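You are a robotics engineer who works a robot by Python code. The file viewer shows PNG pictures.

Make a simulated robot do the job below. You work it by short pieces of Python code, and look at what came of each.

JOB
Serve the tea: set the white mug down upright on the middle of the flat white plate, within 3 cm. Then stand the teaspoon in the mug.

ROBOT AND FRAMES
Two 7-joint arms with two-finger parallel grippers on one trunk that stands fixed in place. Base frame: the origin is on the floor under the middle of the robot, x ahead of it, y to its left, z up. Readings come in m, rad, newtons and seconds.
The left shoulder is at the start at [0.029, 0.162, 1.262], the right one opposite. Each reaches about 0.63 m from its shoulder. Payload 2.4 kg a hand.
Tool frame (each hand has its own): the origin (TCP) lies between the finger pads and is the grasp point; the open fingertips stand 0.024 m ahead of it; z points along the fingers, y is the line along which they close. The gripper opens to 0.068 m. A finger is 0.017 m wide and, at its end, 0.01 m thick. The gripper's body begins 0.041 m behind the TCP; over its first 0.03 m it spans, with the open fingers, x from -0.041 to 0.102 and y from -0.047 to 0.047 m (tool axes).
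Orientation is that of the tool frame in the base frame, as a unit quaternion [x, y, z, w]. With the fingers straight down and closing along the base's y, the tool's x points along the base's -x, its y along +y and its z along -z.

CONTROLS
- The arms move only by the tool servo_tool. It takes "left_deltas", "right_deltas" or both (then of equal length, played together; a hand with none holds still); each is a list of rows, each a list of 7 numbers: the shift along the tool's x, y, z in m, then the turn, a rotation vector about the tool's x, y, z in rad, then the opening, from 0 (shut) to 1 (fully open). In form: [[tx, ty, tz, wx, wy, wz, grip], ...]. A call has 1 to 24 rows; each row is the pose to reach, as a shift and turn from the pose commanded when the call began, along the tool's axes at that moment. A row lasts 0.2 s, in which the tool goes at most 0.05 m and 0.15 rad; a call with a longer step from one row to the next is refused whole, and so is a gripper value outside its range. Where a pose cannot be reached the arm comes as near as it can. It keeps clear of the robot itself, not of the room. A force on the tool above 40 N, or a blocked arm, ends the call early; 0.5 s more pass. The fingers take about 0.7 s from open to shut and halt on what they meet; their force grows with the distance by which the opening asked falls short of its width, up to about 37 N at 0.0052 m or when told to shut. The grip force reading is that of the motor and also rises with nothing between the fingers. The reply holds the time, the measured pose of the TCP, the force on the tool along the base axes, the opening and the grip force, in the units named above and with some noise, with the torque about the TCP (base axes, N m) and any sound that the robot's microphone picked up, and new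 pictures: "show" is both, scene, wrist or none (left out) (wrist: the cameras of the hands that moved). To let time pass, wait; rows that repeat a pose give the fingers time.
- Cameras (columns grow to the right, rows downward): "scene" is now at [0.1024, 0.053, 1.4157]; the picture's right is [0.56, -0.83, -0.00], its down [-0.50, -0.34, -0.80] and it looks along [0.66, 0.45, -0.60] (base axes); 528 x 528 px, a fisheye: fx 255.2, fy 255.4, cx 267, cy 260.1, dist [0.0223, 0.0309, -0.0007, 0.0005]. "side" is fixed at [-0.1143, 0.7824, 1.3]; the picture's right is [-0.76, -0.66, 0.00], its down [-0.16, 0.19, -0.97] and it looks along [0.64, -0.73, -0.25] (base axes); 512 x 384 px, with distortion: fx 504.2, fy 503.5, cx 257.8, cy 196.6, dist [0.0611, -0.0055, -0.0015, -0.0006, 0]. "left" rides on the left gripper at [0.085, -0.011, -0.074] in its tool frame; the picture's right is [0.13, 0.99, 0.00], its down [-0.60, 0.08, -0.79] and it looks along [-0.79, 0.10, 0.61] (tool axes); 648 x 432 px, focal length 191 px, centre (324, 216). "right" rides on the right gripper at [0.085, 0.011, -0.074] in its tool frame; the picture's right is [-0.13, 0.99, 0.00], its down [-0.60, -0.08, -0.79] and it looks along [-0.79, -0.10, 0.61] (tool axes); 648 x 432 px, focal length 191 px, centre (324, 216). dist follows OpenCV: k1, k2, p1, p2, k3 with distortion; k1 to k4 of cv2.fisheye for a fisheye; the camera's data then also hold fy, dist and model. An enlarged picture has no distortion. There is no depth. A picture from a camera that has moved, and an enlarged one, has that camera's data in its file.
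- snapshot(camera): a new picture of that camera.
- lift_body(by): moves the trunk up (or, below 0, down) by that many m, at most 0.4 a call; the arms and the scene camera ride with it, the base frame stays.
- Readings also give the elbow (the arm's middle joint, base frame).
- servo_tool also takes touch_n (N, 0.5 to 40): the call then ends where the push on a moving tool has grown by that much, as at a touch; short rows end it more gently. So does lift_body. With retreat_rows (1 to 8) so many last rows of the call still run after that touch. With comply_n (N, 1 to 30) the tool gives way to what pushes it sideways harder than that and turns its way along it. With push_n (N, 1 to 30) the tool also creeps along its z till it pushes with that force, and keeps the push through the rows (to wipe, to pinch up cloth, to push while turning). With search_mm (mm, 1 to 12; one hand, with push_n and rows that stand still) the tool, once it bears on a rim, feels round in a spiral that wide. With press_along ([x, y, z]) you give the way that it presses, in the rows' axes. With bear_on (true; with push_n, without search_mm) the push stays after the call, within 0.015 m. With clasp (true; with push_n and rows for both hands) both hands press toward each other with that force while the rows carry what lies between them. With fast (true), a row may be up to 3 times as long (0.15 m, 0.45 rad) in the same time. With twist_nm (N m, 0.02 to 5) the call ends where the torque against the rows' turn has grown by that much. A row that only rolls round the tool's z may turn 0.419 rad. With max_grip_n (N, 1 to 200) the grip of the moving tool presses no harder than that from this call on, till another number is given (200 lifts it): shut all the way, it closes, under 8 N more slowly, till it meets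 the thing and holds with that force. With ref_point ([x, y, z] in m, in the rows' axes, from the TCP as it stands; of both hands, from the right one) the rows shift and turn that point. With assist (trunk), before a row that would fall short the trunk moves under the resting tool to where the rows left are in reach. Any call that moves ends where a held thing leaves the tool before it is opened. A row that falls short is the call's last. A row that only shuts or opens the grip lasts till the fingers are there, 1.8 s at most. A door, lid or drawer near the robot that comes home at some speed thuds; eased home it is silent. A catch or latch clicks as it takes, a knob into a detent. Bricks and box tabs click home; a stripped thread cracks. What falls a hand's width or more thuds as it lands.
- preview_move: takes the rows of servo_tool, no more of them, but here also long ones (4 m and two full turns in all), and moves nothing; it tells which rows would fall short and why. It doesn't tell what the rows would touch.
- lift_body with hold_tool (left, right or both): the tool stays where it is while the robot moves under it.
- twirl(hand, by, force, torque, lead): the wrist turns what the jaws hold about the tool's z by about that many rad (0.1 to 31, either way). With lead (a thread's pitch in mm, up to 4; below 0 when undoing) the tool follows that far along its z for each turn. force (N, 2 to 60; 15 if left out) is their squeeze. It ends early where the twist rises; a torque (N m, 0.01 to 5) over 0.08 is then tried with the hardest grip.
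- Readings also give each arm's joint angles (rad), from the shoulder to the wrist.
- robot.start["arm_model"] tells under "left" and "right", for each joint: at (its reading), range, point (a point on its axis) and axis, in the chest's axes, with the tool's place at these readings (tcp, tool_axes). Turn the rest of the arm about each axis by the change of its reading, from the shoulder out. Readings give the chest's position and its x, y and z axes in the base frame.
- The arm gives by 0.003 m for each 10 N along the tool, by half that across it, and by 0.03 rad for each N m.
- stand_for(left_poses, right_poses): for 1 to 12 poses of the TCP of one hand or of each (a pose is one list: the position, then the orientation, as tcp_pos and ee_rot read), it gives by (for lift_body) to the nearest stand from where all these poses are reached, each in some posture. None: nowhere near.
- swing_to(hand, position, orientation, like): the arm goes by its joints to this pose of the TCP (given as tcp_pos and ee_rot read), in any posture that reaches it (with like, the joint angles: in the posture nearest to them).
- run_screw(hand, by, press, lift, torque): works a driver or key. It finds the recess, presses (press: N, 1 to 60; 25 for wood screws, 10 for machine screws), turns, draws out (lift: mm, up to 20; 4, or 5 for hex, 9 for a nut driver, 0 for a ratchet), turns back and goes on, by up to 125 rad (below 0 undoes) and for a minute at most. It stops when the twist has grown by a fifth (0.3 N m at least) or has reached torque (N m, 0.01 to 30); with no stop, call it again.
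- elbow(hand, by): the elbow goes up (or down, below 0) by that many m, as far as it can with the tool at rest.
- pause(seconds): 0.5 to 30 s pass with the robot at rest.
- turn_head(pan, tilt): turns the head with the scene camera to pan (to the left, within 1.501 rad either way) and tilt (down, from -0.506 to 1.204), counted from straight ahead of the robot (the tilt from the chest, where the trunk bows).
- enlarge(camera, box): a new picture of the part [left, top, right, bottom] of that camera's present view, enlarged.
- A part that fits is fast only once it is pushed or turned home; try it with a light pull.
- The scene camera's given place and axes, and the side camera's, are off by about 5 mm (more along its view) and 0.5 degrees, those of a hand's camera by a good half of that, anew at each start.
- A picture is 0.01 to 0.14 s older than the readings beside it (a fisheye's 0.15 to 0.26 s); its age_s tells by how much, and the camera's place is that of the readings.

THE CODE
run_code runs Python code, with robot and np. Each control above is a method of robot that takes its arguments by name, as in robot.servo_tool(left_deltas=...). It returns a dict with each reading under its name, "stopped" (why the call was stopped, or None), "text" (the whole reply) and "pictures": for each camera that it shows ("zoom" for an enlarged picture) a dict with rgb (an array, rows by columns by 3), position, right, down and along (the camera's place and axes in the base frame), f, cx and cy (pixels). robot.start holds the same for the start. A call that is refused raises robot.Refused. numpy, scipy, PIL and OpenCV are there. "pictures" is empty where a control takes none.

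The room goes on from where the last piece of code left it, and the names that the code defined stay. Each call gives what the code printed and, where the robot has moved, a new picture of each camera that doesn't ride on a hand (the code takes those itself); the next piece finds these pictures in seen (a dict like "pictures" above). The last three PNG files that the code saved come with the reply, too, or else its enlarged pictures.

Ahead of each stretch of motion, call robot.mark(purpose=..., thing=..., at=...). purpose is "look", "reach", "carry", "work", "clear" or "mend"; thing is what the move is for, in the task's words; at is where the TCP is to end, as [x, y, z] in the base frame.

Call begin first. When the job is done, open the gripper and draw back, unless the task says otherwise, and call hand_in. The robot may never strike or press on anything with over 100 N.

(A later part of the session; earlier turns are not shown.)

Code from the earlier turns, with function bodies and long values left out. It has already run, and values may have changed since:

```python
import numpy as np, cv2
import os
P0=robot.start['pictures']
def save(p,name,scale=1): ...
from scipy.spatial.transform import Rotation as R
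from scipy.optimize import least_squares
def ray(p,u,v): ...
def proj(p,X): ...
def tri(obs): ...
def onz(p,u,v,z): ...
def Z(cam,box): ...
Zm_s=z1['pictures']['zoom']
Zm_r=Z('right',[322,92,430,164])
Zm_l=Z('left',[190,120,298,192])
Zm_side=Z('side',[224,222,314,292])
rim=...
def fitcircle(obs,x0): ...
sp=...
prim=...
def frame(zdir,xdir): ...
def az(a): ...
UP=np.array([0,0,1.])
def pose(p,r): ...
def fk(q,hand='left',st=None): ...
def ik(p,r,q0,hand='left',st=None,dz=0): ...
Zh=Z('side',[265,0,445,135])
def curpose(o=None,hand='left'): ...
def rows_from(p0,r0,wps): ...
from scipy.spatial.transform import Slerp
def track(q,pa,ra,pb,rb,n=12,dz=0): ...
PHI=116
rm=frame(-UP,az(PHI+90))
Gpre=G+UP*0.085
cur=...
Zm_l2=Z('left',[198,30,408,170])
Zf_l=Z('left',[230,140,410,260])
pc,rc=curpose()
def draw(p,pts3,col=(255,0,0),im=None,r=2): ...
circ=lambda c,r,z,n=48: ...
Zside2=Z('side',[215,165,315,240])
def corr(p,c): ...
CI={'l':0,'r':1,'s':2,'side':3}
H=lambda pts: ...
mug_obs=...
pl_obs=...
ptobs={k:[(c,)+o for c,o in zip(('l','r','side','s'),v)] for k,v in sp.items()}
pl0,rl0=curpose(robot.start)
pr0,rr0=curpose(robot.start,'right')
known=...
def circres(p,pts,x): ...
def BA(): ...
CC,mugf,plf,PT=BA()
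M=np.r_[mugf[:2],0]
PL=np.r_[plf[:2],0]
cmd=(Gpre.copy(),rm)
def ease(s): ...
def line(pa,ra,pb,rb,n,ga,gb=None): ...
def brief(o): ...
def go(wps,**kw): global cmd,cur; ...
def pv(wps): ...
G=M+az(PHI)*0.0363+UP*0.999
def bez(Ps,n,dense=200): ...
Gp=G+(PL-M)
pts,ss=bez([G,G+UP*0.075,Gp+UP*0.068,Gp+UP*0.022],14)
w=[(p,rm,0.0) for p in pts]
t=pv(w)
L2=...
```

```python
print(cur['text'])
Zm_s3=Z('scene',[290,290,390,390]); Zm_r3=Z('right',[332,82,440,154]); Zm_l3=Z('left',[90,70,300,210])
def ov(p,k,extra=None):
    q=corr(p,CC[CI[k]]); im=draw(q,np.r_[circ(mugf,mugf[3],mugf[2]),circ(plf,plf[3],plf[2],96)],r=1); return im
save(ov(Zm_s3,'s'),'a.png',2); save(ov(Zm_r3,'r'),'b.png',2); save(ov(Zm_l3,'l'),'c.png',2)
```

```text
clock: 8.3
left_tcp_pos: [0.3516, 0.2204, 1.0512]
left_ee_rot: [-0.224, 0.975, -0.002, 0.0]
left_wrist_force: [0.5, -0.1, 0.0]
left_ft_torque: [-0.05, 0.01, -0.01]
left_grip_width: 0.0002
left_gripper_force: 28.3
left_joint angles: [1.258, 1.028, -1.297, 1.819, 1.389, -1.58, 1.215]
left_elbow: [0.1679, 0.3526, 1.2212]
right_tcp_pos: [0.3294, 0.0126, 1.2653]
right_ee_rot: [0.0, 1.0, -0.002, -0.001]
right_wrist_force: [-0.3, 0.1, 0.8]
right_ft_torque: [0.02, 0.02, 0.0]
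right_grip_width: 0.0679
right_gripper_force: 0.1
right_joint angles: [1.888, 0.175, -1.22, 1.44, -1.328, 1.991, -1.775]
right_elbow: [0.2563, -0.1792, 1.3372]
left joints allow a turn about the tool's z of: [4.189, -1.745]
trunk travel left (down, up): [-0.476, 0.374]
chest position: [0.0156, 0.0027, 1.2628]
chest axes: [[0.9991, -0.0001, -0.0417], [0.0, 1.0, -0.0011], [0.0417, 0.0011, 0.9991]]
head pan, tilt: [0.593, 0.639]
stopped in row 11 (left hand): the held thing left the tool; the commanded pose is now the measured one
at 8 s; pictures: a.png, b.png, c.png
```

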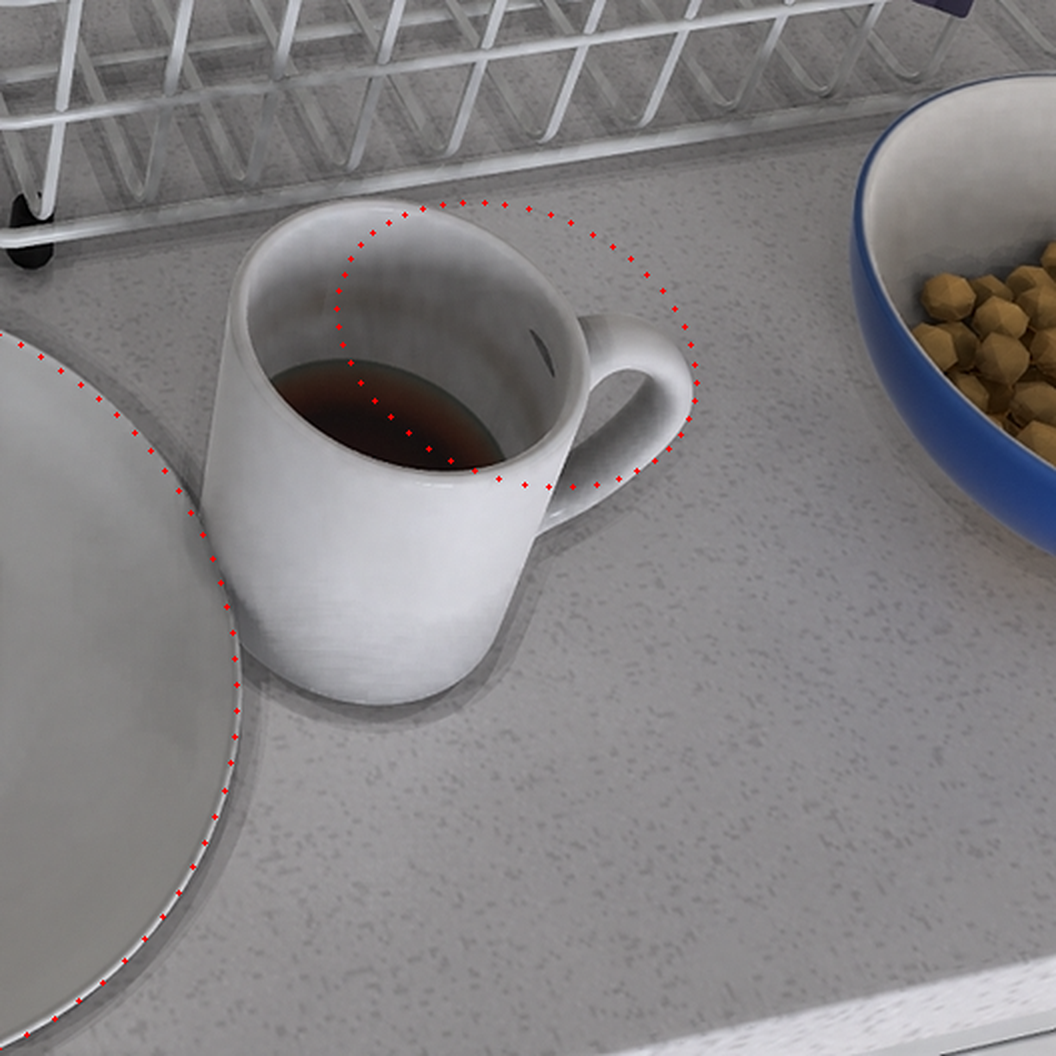

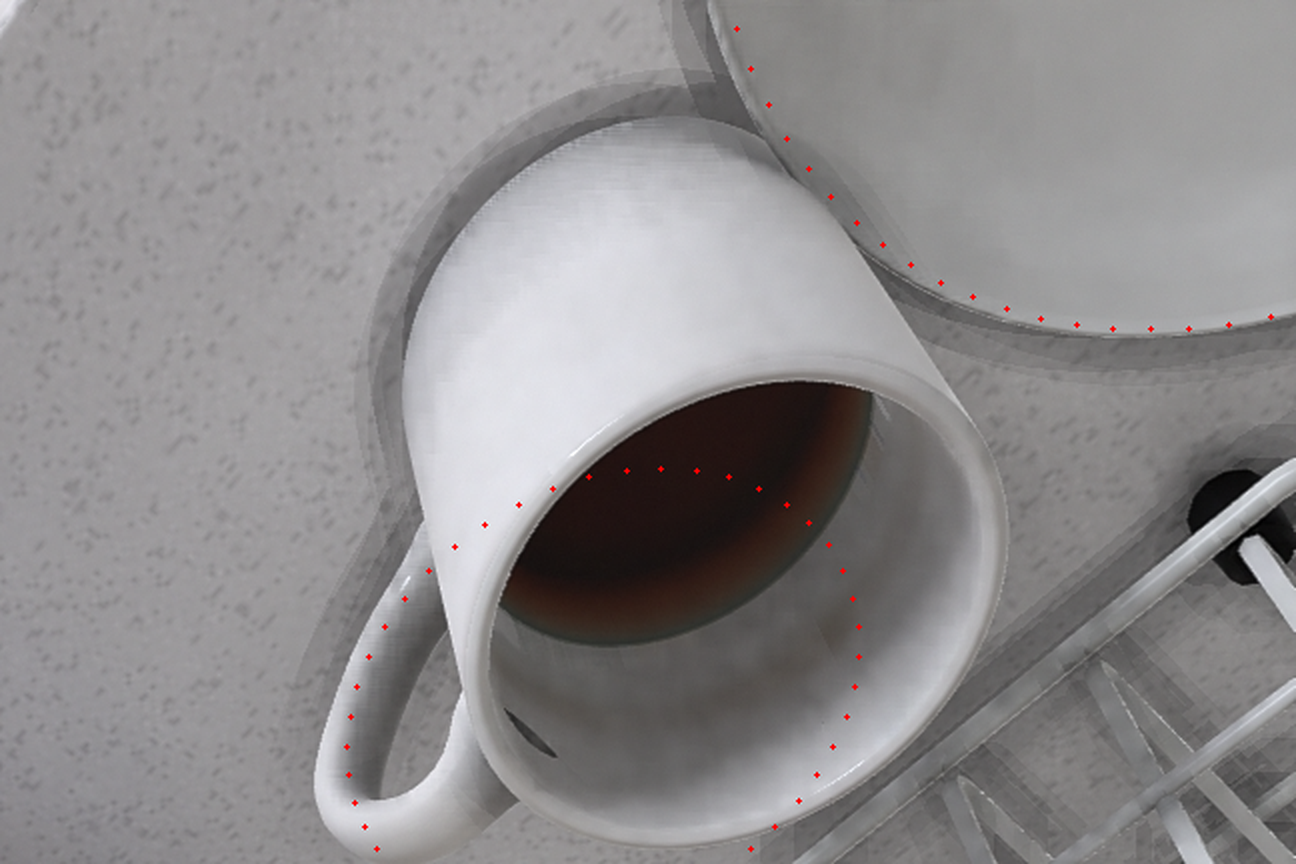

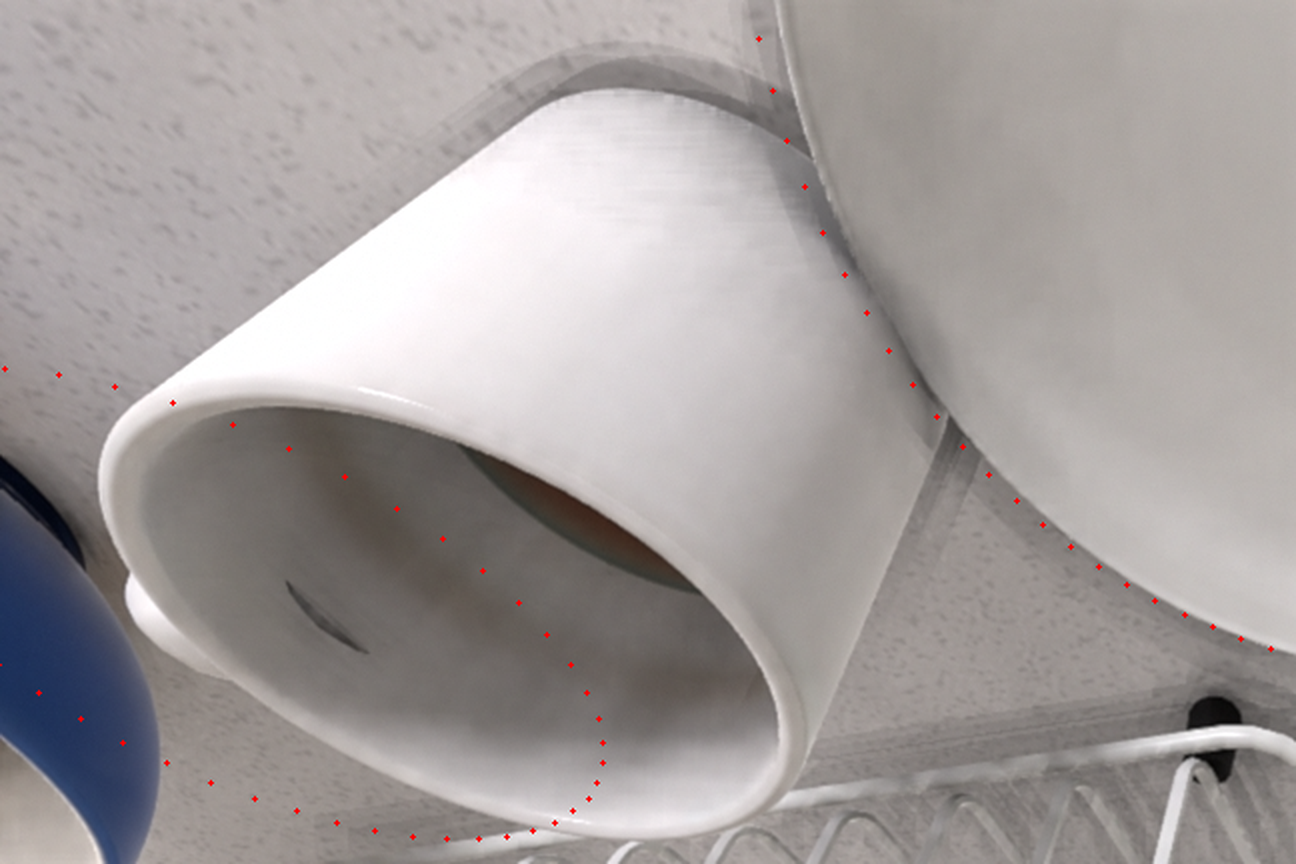

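```python
obs=[(corr(Zm_s3,CC[2]),H([(229,310),(260,240),(360,200),(470,225),(550,290),(589,370),(565,445),(440,486),(330,455),(255,385)])),
(corr(Zm_r3,CC[1]),H([(466,670),(500,545),(620,420),(790,360),(920,385),(990,455),(1008,540),(950,700),(820,810),(660,848),(540,818),(480,745)])),
(corr(Zm_l3,CC[0]),H([(99,485),(135,410),(270,380),(450,418),(620,505),(750,620),(805,730),(770,805),(670,840),(480,808),(280,712),(140,585)]))]
print(fitcircle(obs,[0.44,0.115,1.005,0.039]))
for p,pts in obs:
    X=np.array([onz(p,u,v,1.0047) for u,v in pts]); s=least_squares(lambda x:np.linalg.norm(X[:,:2]-x[:2],axis=1)-x[2],[0.44,0.115,0.04]); print(s.x.round(4),np.std(s.fun).round(4))
mug2,_=fitcircle(obs,[0.44,0.115,1.005,0.039])
mk,e=tri([(obs[0][0],271,176),(obs[1][0],265,367),(obs[2][0],162,310)]); print(mk,e,np.degrees(np.arctan2(*(mk[:2]-mug2[:2])[::-1])))
print('to plate centre',np.linalg.norm(mug2[:2]-plf[:2]))
tp=H([(500,610),(600,646),(720,620),(820,535),(870,420)])
for z in (0.945,0.95,0.955): print('tea',z,np.linalg.norm(np.array([onz(obs[1][0],u,v,z) for u,v in tp])[:,:2]-mug2[:2],axis=1).round(4))
X=np.array([onz(corr(L2,CC[0]),u,v,0.9301) for u,v in H([(428,80),(445,200),(490,282),(560,336),(740,340),(820,268),(868,180),(885,70)])])
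s=least_squares(lambda x:np.linalg.norm(X[:,:2]-x[:2],axis=1)-x[2],[0.34,0.21,0.1]); print('plate',s.x.round(4),np.std(s.fun))
```

```text
(array([0.44640385, 0.12000036, 0.99795181, 0.04016177]), np.float64(0.0007424665286409762))
[0.4407 0.1188 0.039 ] 0.0006
[0.4416 0.1173 0.0394] 0.0003
[0.4388 0.1234 0.0385] 0.0004
[0.47044883 0.09372455 0.98404794] [0.0003, 0.0013, 0.001] -47.53839209728453
to plate centre 0.1395522620237267
tea 0.945 [0.0344 0.0326 0.0322 0.0322 0.033 ]
tea 0.95 [0.0334 0.03   0.0289 0.0294 0.0317]
tea 0.955 [0.0326 0.0276 0.0256 0.0268 0.0306]
plate [0.3437 0.2171 0.0984] 0.0009510421676180032
at 8 s; pictures: none, as the robot has not moved
```

```python
Zm_side3=Z('side',[222,225,312,293])
tips0=np.array([[sx*0.0085,0.01,0.024] for sx in(-1,1)]); pc3,rc3=curpose()
q=corr(Zm_side3,CC[3])
im=draw(q,np.r_[circ([0.4405,0.119],0.039,1.0047),pc3+rc3.apply(tips0),circ([0.4405,0.119],0.036,0.91)],r=1); save(im,'a.png',2)
print(sorted(os.listdir('pics')))
```

```text
['000_left.json', '000_left.png', '000_right.json', '000_right.png', '000_scene.json', '000_scene.png', '000_side.json', '000_side.png', '001_scene.json', '001_scene.png', '001_side.json', '001_side.png', '002_zoom.json', '002_zoom.png', '003_zoom.json', '003_zoom.png', '004_zoom.json', '004_zoom.png', '005_zoom.json', '005_zoom.png', '006_zoom.json', '006_zoom.png', '007_zoom.json', '007_zoom.png', '008_zoom.json', '008_zoom.png', '009_zoom.json', '009_zoom.png', '010_zoom.json', '010_zoom.png', '011_zoom.json', '011_zoom.png', '012_zoom.json', '012_zoom.png', '013_zoom.json', '013_zoom.png', '030_scene.json', '030_scene.png', '030_side.json', '030_side.png', '046_zoom.json', '046_zoom.png', '047_zoom.json', '047_zoom.png', '048_scene.json', '048_scene.png', '048_side.json', '048_side.png',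 '054_scene.json', '054_scene.png', '054_side.json', '054_side.png', '056_left.json', '056_left.png', '057_scene.json', '057_scene.png', '057_side.json', '057_side.png', '058_zoom.json', '058_zoom.png', '059_zoom.json', '059_zoom.png', '060_zoom.json', '060_zoom.png', '063_left.json', '063_left.png', '064_zoom.json', '064_zoom.png', '065_scene.json', '065_scene.png', '065_side.json', '065_side.png', '068_left.json', '068_left.png', '069_zoom.json', '069_zoom.png', '070_scene.json', '070_scene.png', '070_side.json', '070_side.png', '071_zoom.json', '071_zoom.png', '072_zoom.json', '072_zoom.png', '073_zoom.json', '073_zoom.png', '074_zoom.json', '074_zoom.png']
at 8 s; pictures: a.png
```

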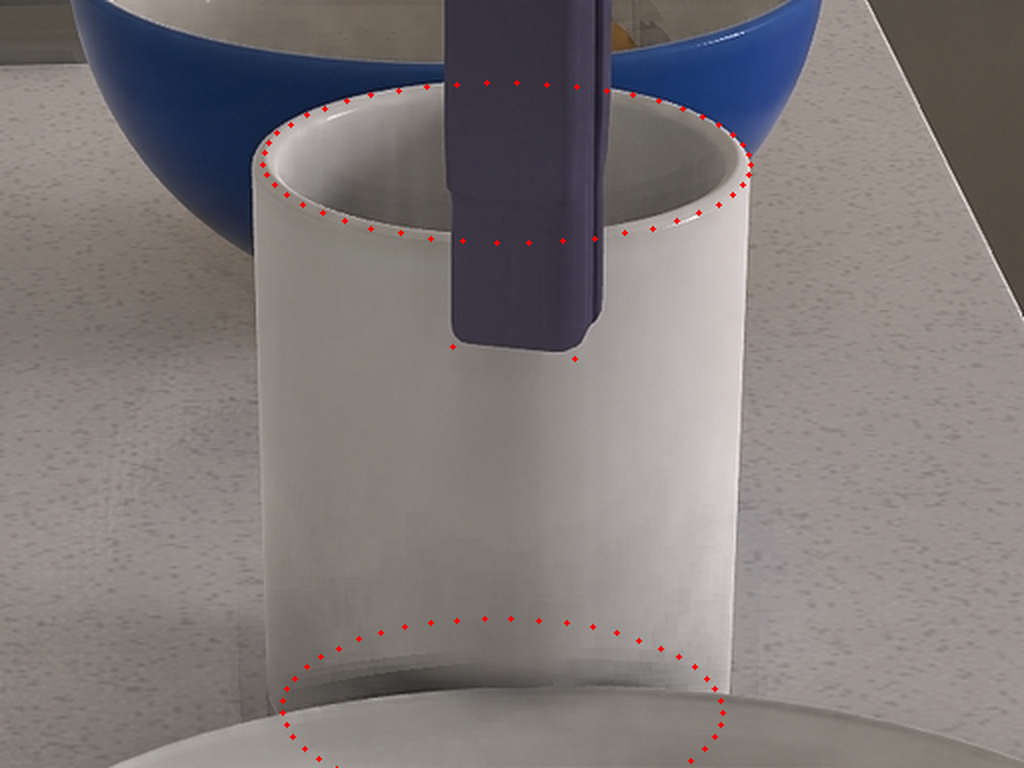

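```python
M2=np.array([0.4408,0.119,0]); PHI2=132
rm2=frame(-UP,az(PHI2+90)); G2=M2+az(PHI2)*0.0365+UP*0.988
A=G2.copy(); A[2]=1.066
pts,ss=bez([cmd[0],0.5*(cmd[0]+A)+UP*0.005,A,A,G2+UP*0.05,G2],9)
sl=Slerp([0,1],R.concatenate([cmd[1],rm2]))
w=[(p,sl(min(1,s/0.6)),0.55) for p,s in zip(pts,ss)]+[(G2,rm2,0.0)]
print(np.array([p-G2 for p in pts]).round(4))
t=pv(w)
if 'short' not in t:
    robot.mark(purpose='mend',thing='white mug',at=[float(v) for v in G2])
    go(w)
    L3=robot.snapshot(camera='left')['pictures']['left']
    Zg=Z('left',[160,60,400,260]); save(Zg,'a.png',2)
    Zg_side=Z('side',[205,195,335,295]); Zg_s=Z('scene',[280,285,380,385]); save(Zg_s,'b.png',2); Zg_r=Z('right',[332,82,440,154]); save(Zg_r,'c.png',2)
```

```text
[[-0.0612  0.0702  0.0645]
 [-0.0516  0.0592  0.0677]
 [-0.0376  0.0431  0.0713]
 [-0.0208  0.0238  0.0738]
 [-0.0042  0.0049  0.0667]
 [-0.0003  0.0003  0.0422]
 [-0.      0.      0.0205]
 [-0.      0.      0.0056]
 [ 0.      0.      0.    ]]
every row is in reach
stopped None | t 11.2
  left_tcp_pos [0.417, 0.1465, 0.9873]
  left_ee_rot [-0.358, 0.934, -0.004, 0.003]
  left_wrist_force [0.1, 0.1, 2.2]
  left_ft_torque [-0.16, -0.2, 0.06]
  left_grip_width 0.0056
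  left_gripper_force 37.1
  left_joint angles [1.194, 0.581, -1.333, 1.326, 1.232, -1.477, 1.452]
  left_elbow [0.2263, 0.2717, 1.1845]
 > left joints allow a turn about the tool's z of: [4.363, -1.571]
at 11 s; pictures: scene, side, a.png, b.png, c.png
```

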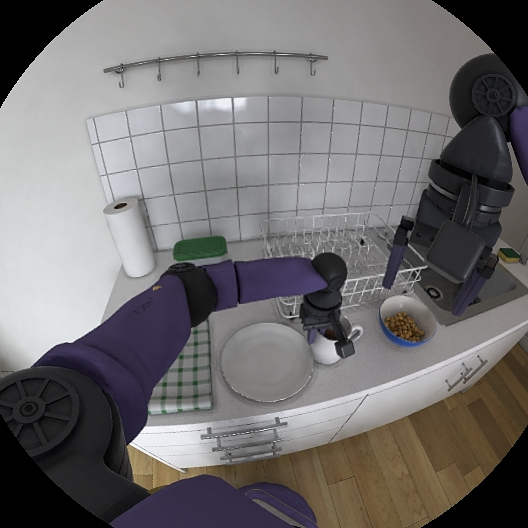

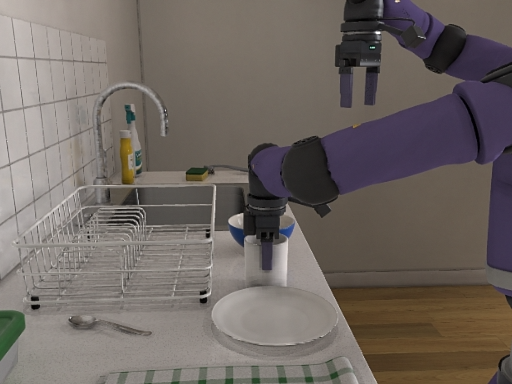

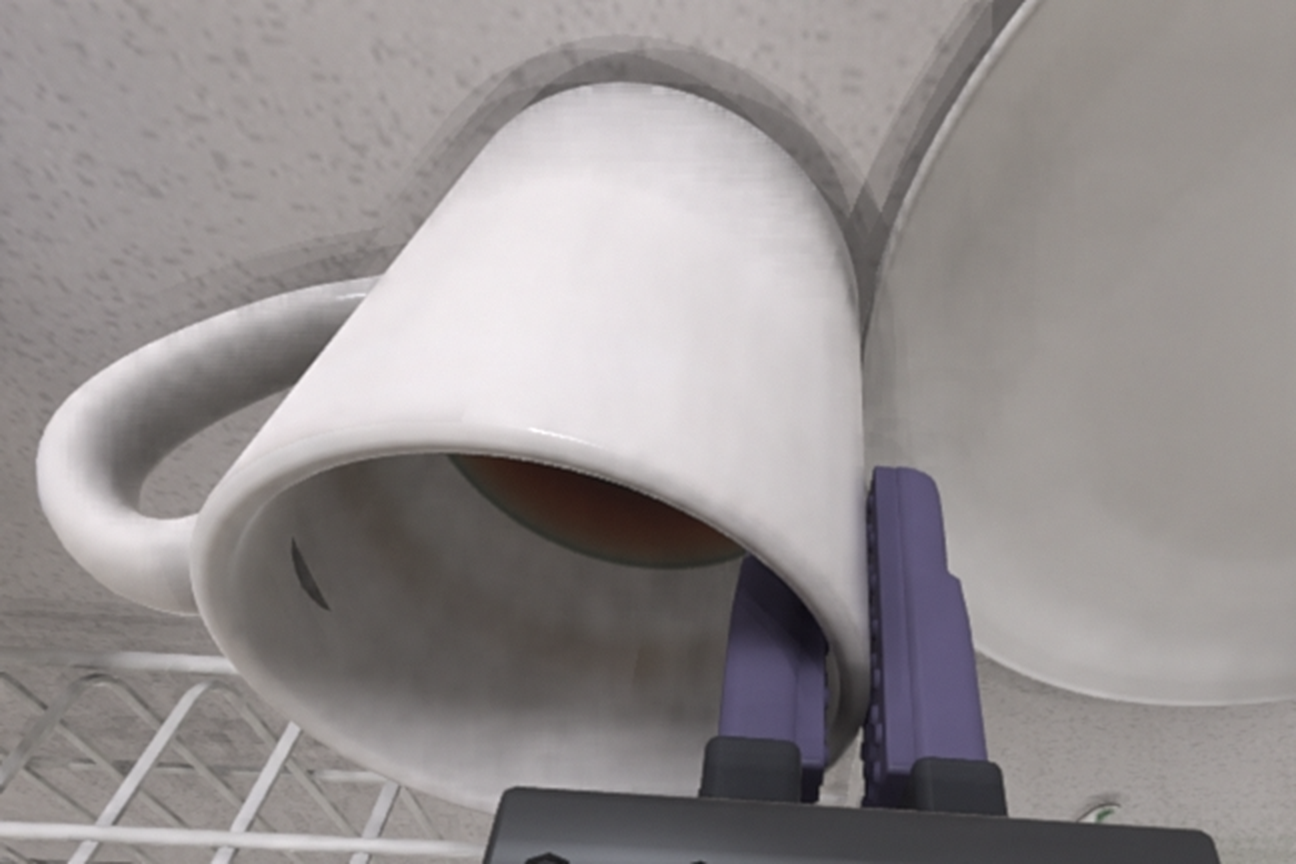

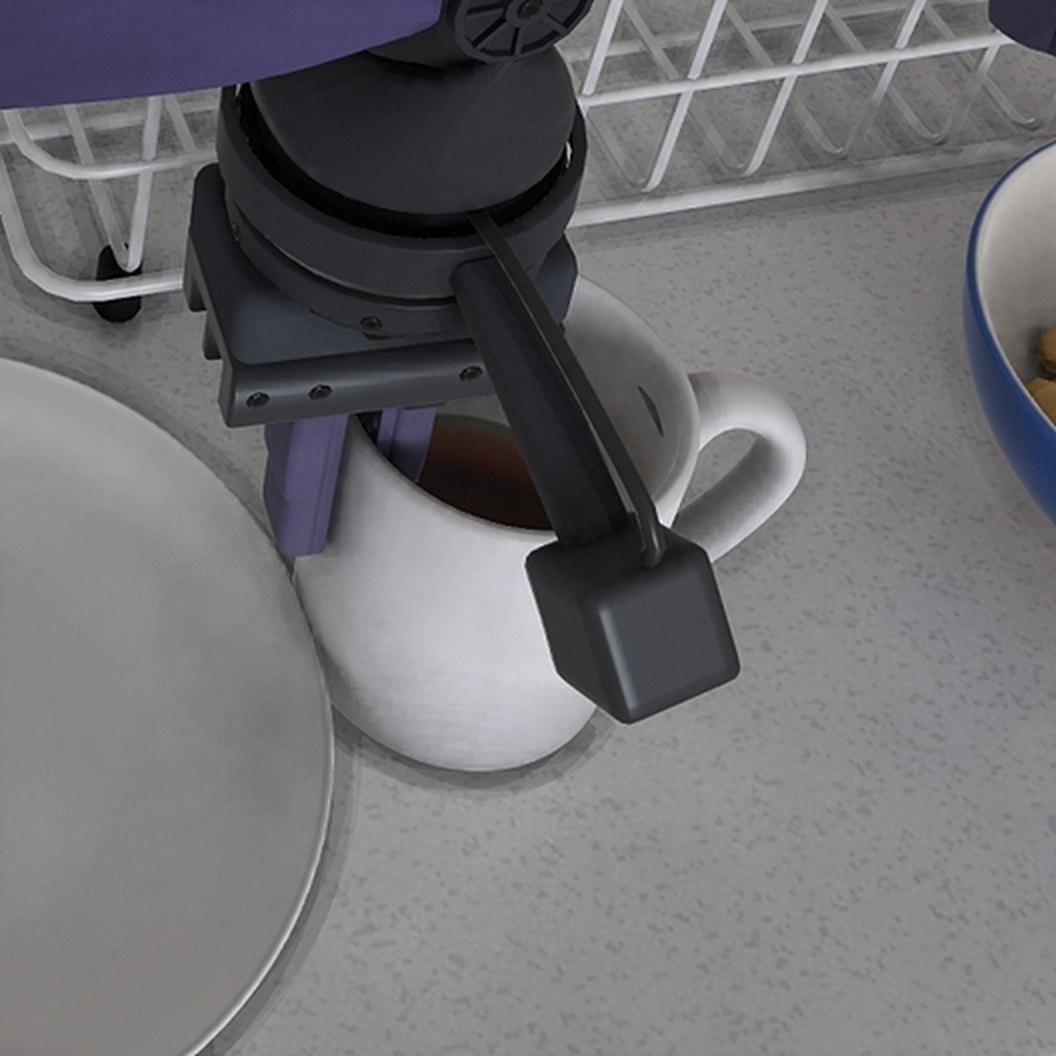

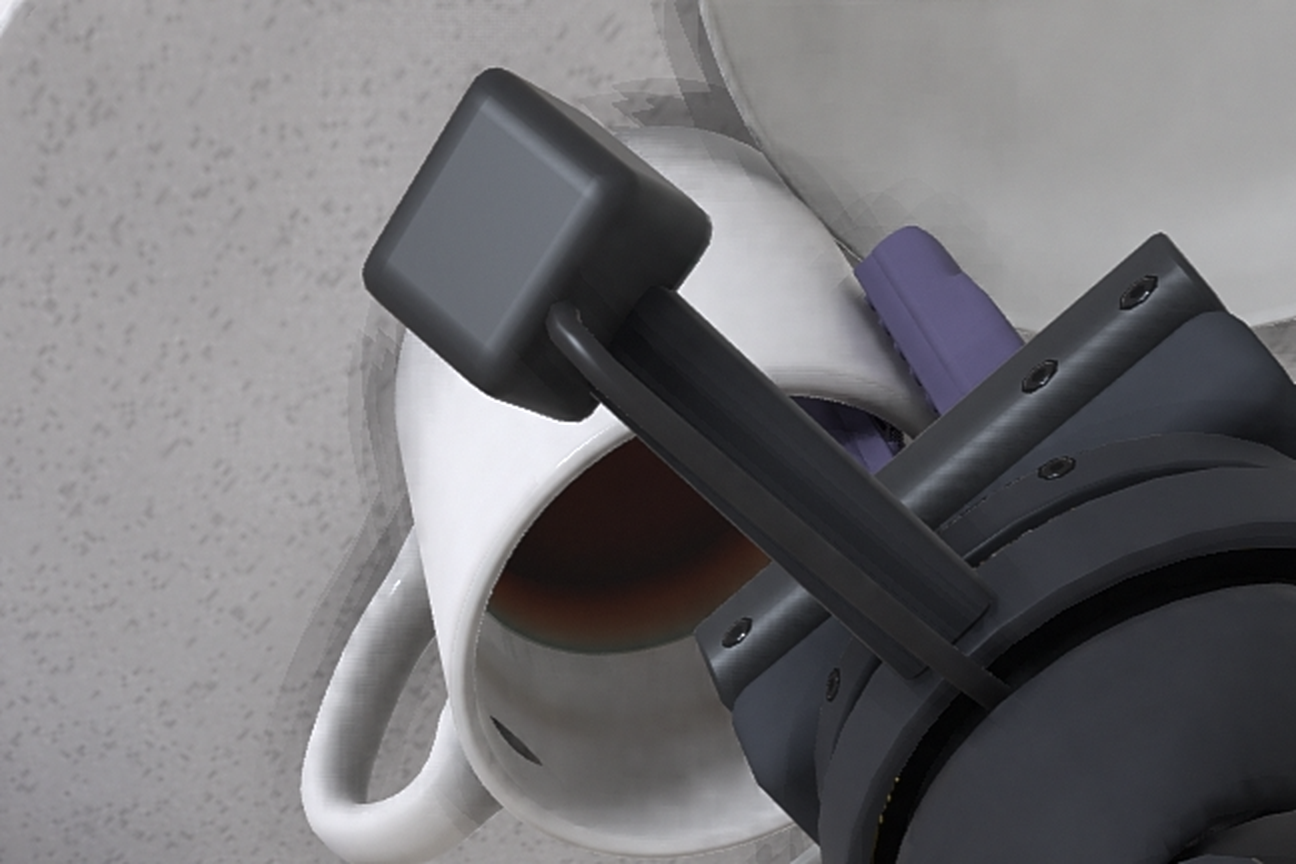

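```python
G2b=G2+UP*0.015-az(PHI2)*0.003
robot.mark(purpose='mend',thing='white mug',at=[float(v) for v in G2b])
w=line(cmd[0],rm2,G2b,rm2,3,0.0)+[(G2b,rm2,0.0)]*3
go(w)
Zg2=Z('left',[160,60,400,260]); save(Zg2,'a.png',2)
save((0.5*Zg['rgb']+0.5*Zg2['rgb']).astype(np.uint8),'b.png',2)
save(Z('scene',[280,285,380,385]),'c.png',2)
```

```text
stopped None | t 12.5
  left_tcp_pos [0.4185, 0.1444, 1.0028]
  left_ee_rot [-0.358, 0.934, 0.0, 0.001]
  left_wrist_force [-0.1, -0.3, -3.9]
  left_ft_torque [0.12, 0.12, -0.01]
  left_grip_width 0.0056
  left_gripper_force 36.7
  left_joint angles [1.227, 0.576, -1.321, 1.337, 1.25, -1.529, 1.459]
  left_elbow [0.2326, 0.269, 1.1891]
 > left joints allow a turn about the tool's z of: [4.363, -1.571]
at 13 s; pictures: scene, side, a.png, b.png, c.png
```

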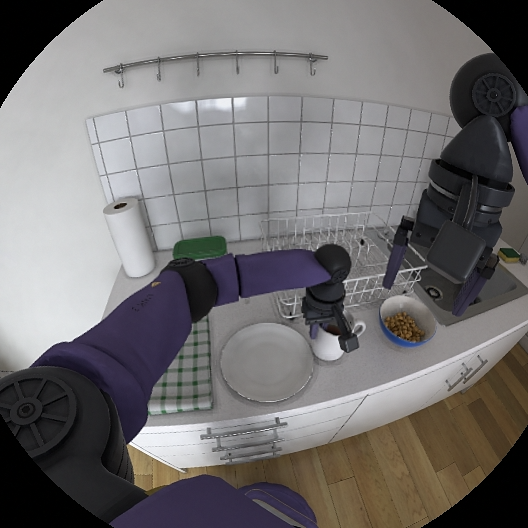

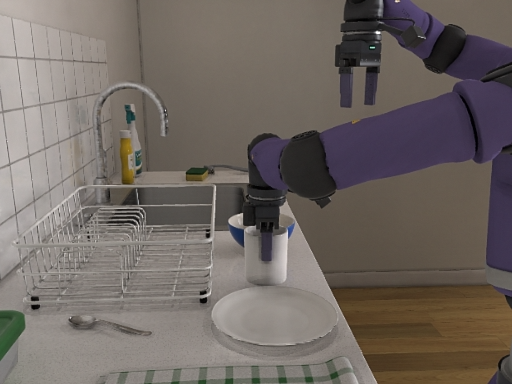

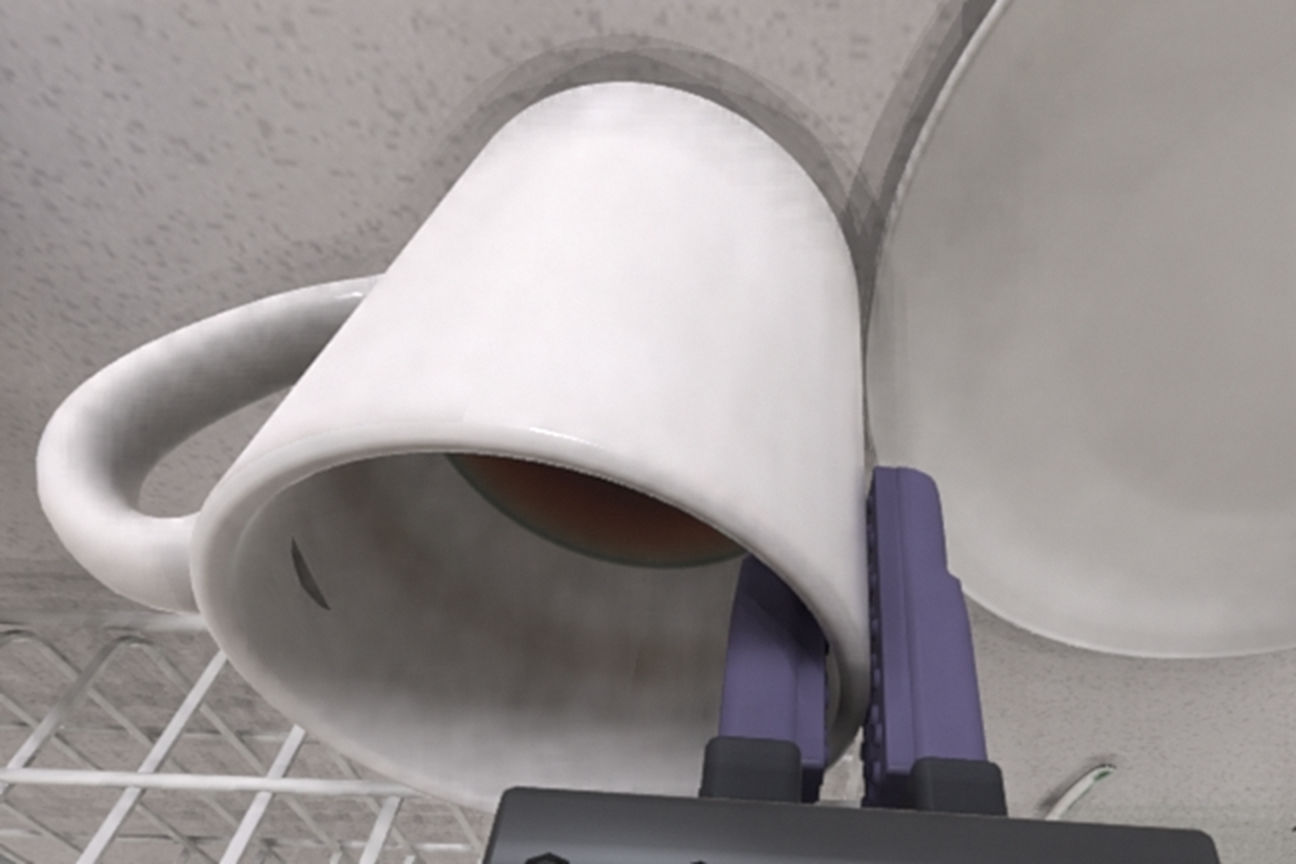

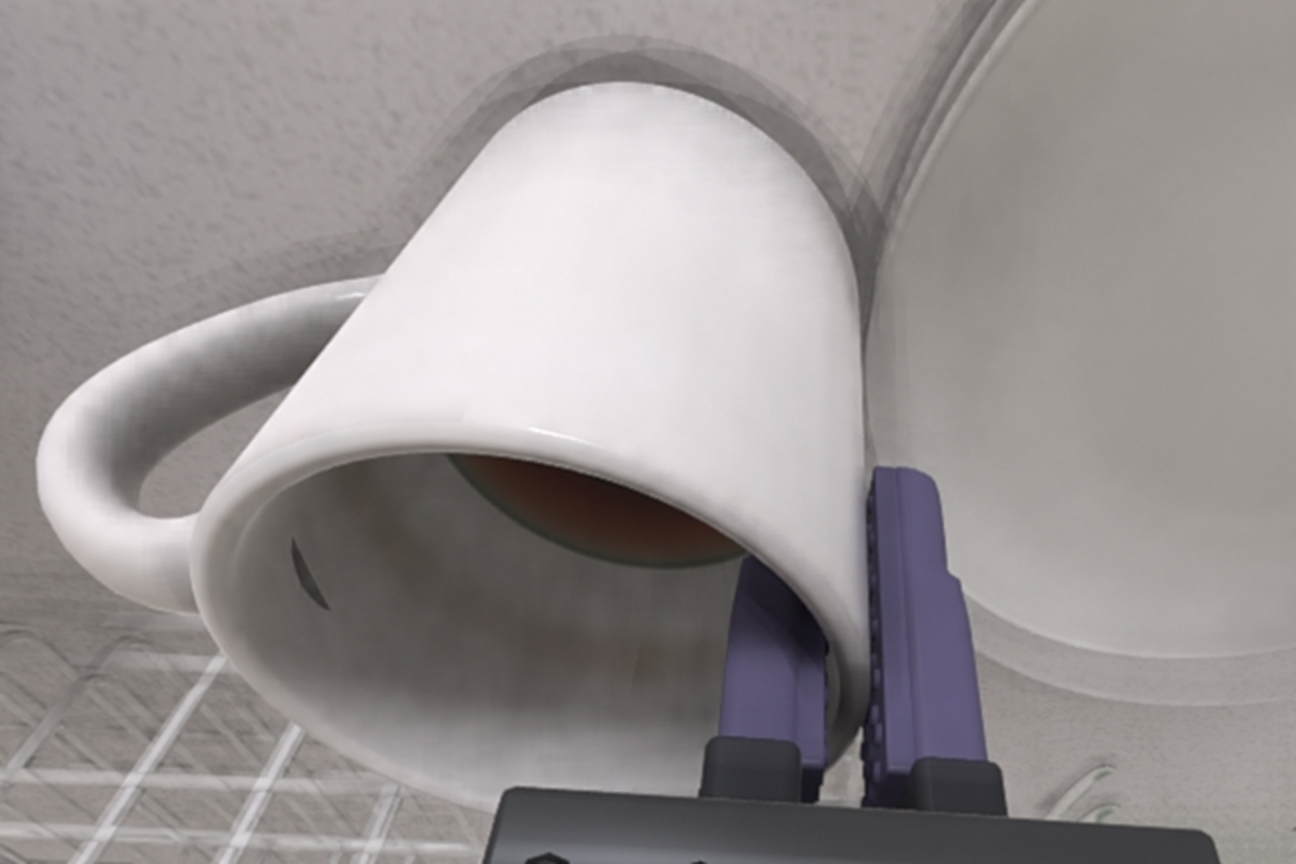

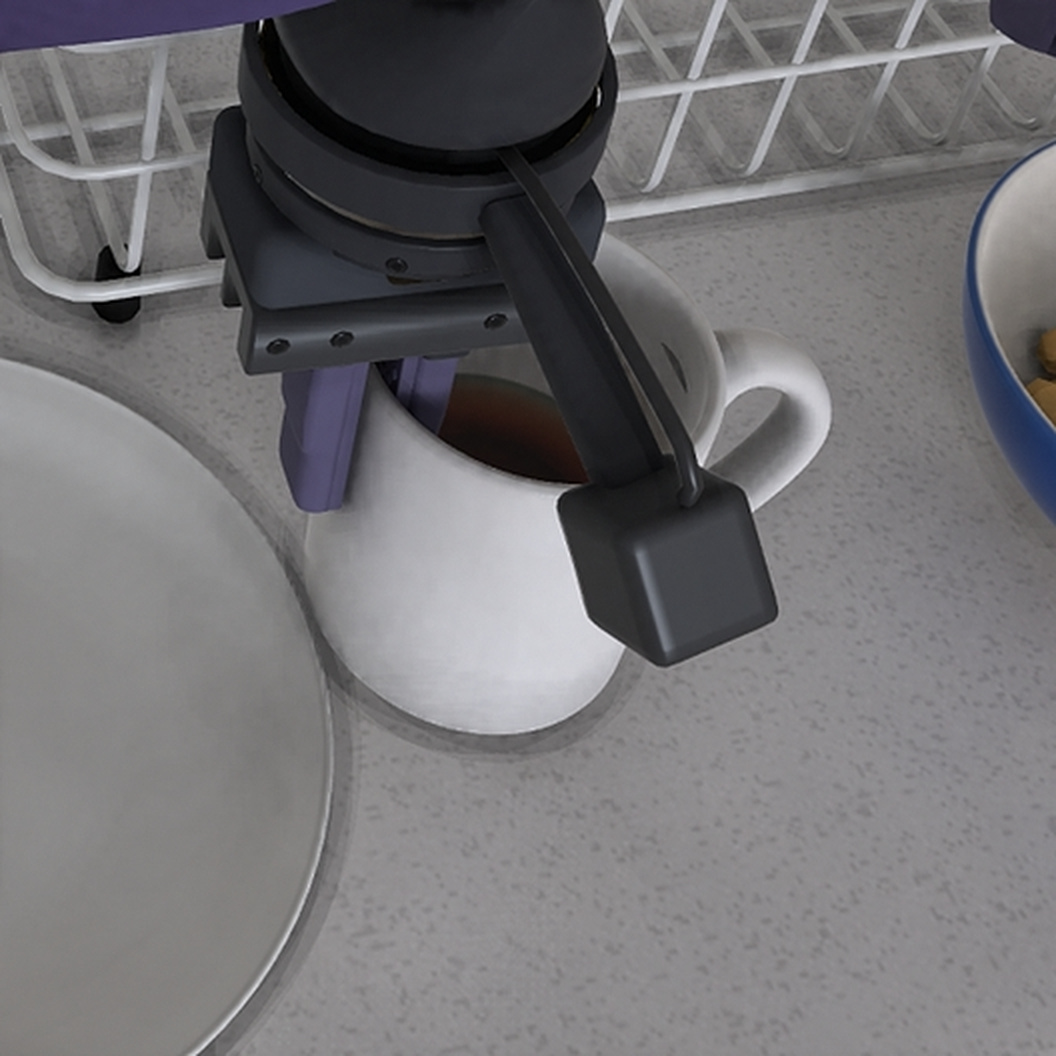

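```python
PL=np.array([0.3437,0.2152,0])
Gp=PL+az(PHI2)*0.036+UP*G2[2]
h=lambda p,dz: np.r_[p[:2],G2[2]+dz]
pts,ss=bez([G2b,h(G2b,0.042),h(G2b,0.044),h(0.5*(G2b+Gp),0.036),h(Gp,0.044),h(Gp,0.020)],12)
print(np.array([[np.linalg.norm((p-G2b)[:2]),p[2]-G2[2]] for p in pts]).round(4))
w=[(p,rm2,0.0) for p in pts]
t=pv(w)
if 'short' not in t:
    robot.mark(purpose='carry',thing='white mug',at=[float(v) for v in Gp+UP*0.007])
    go(w)
    L4=robot.snapshot(camera='left')['pictures']['left']
    save(draw(corr(L4,CC[0]),circ(PL,plf[3],plf[2],64),r=1),'a.png',2)
    Zs4=Z('side',[195,235,355,355]); save(Zs4,'b.png',2)
```

```text
[[0.     0.0182]
 [0.0008 0.0269]
 [0.0096 0.0361]
 [0.0259 0.039 ]
 [0.0448 0.0395]
 [0.0649 0.0392]
 [0.0849 0.0382]
 [0.1038 0.0365]
 [0.1202 0.0338]
 [0.1327 0.0294]
 [0.1386 0.0231]
 [0.1392 0.02  ]]
every row is in reach
stopped None | t 15.4
  left_tcp_pos [0.3183, 0.2424, 1.009]
  left_ee_rot [-0.358, 0.934, 0.001, 0.001]
  left_wrist_force [0.2, 0.0, -4.4]
  left_ft_torque [0.12, 0.17, 0.01]
  left_grip_width 0.0056
  left_gripper_force 36.7
  left_joint angles [1.093, 1.157, -1.302, 1.925, 1.304, -1.449, 1.489]
  left_elbow [0.1332, 0.3706, 1.2113]
 > left joints allow a turn about the tool's z of: [4.363, -1.571]
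at 15 s; pictures: scene, side, a.png, b.png
```

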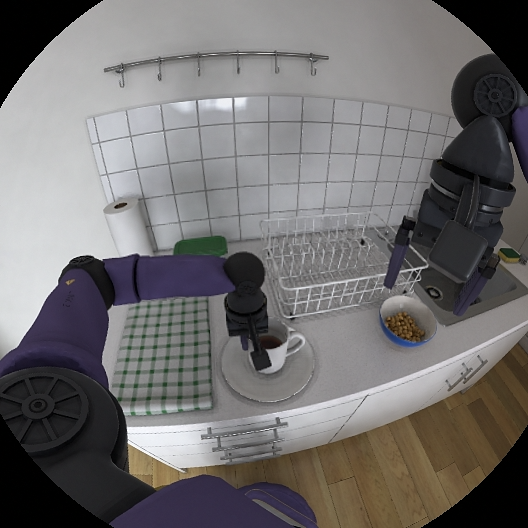

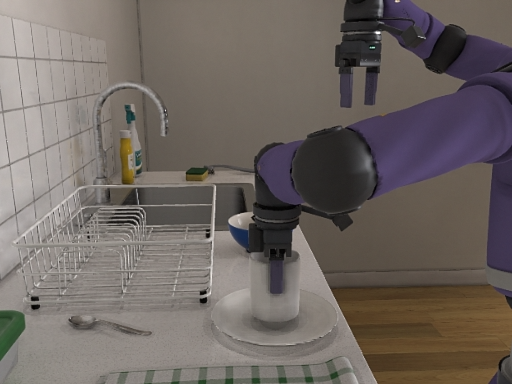

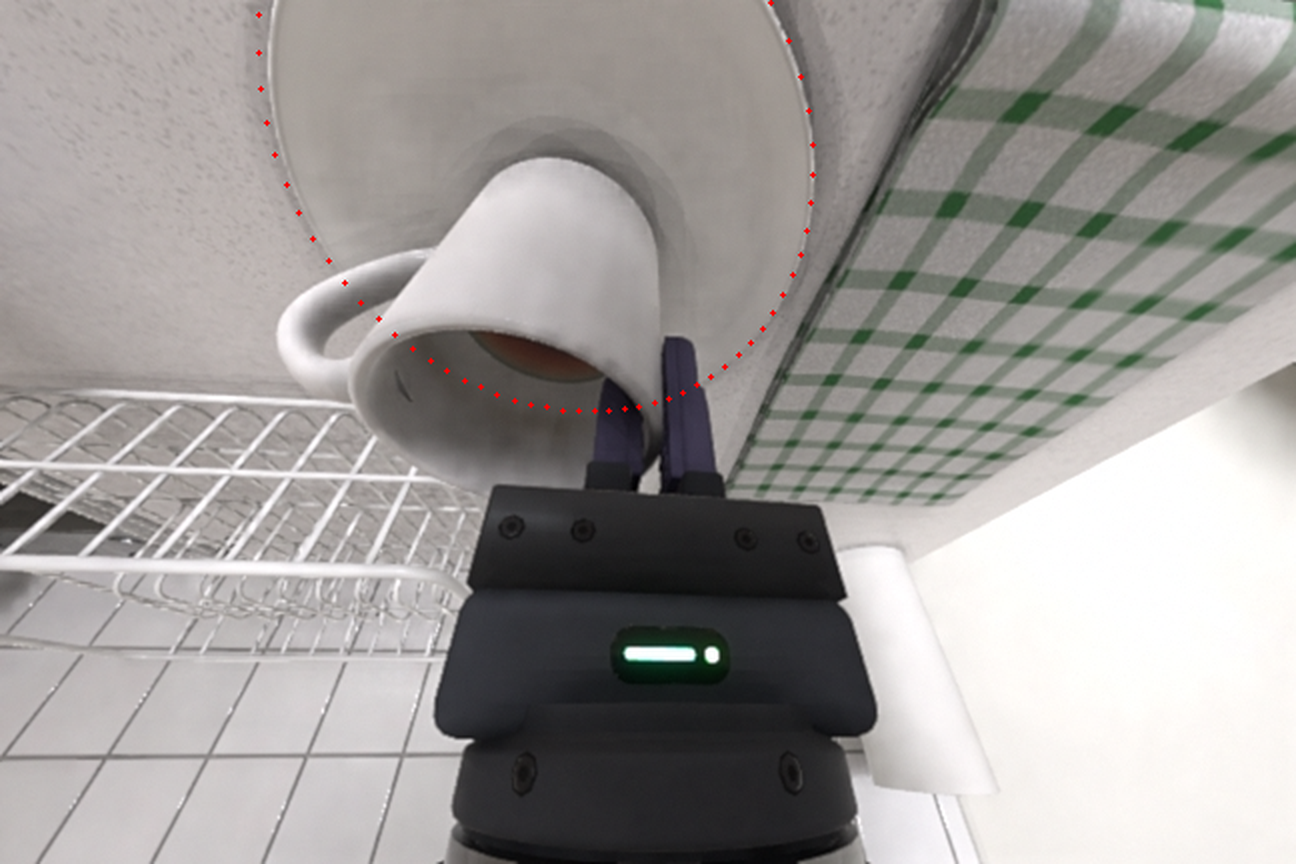

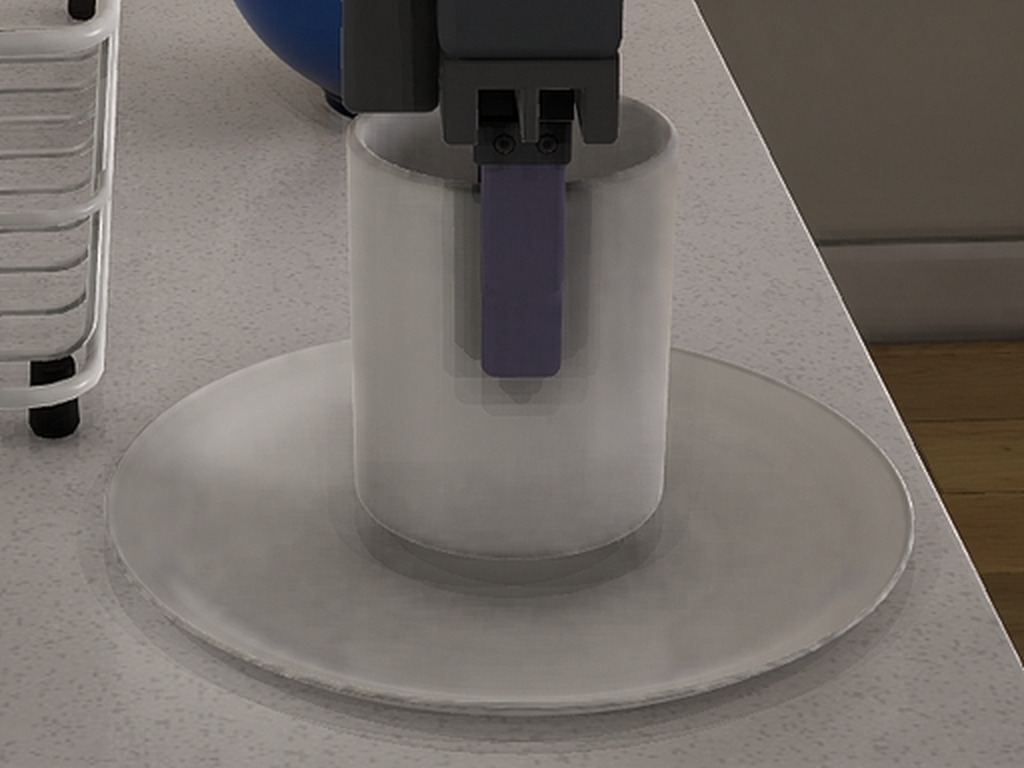

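```python
robot.mark(purpose='carry',thing='white mug',at=[float(v) for v in Gp+UP*0.007])
w=[(cmd[0]-UP*d,rm2,0.0) for d in (0.004,0.008,0.011,0.0135,0.016,0.0185,0.021)]
go(w,touch_n=3.0)
save(Z('side',[195,235,355,355]),'b.png',2)
```

```text
stopped stopped in row 6 (left hand): the force on the tool changed by as much as was asked; the commanded pose now lies on the row's line, as far along as the tool got | t 17.0
  left_tcp_pos [0.3189, 0.2437, 0.9944]
  left_ee_rot [-0.357, 0.934, -0.001, 0.001]
  left_wrist_force [0.4, 0.2, -3.1]
  left_ft_torque [0.07, 0.11, -0.04]
  left_grip_width 0.0056
  left_gripper_force 37.2
  left_joint angles [1.063, 1.145, -1.312, 1.895, 1.279, -1.41, 1.477]
  left_elbow [0.1359, 0.3711, 1.2072]
 > left joints allow a turn about the tool's z of: [4.363, -1.571]
 > stopped in row 6 (left hand): the force on the tool changed by as much as was asked; the commanded pose now lies on the row's line, as far along as the tool got
at 17 s; pictures: scene, side, b.png
```

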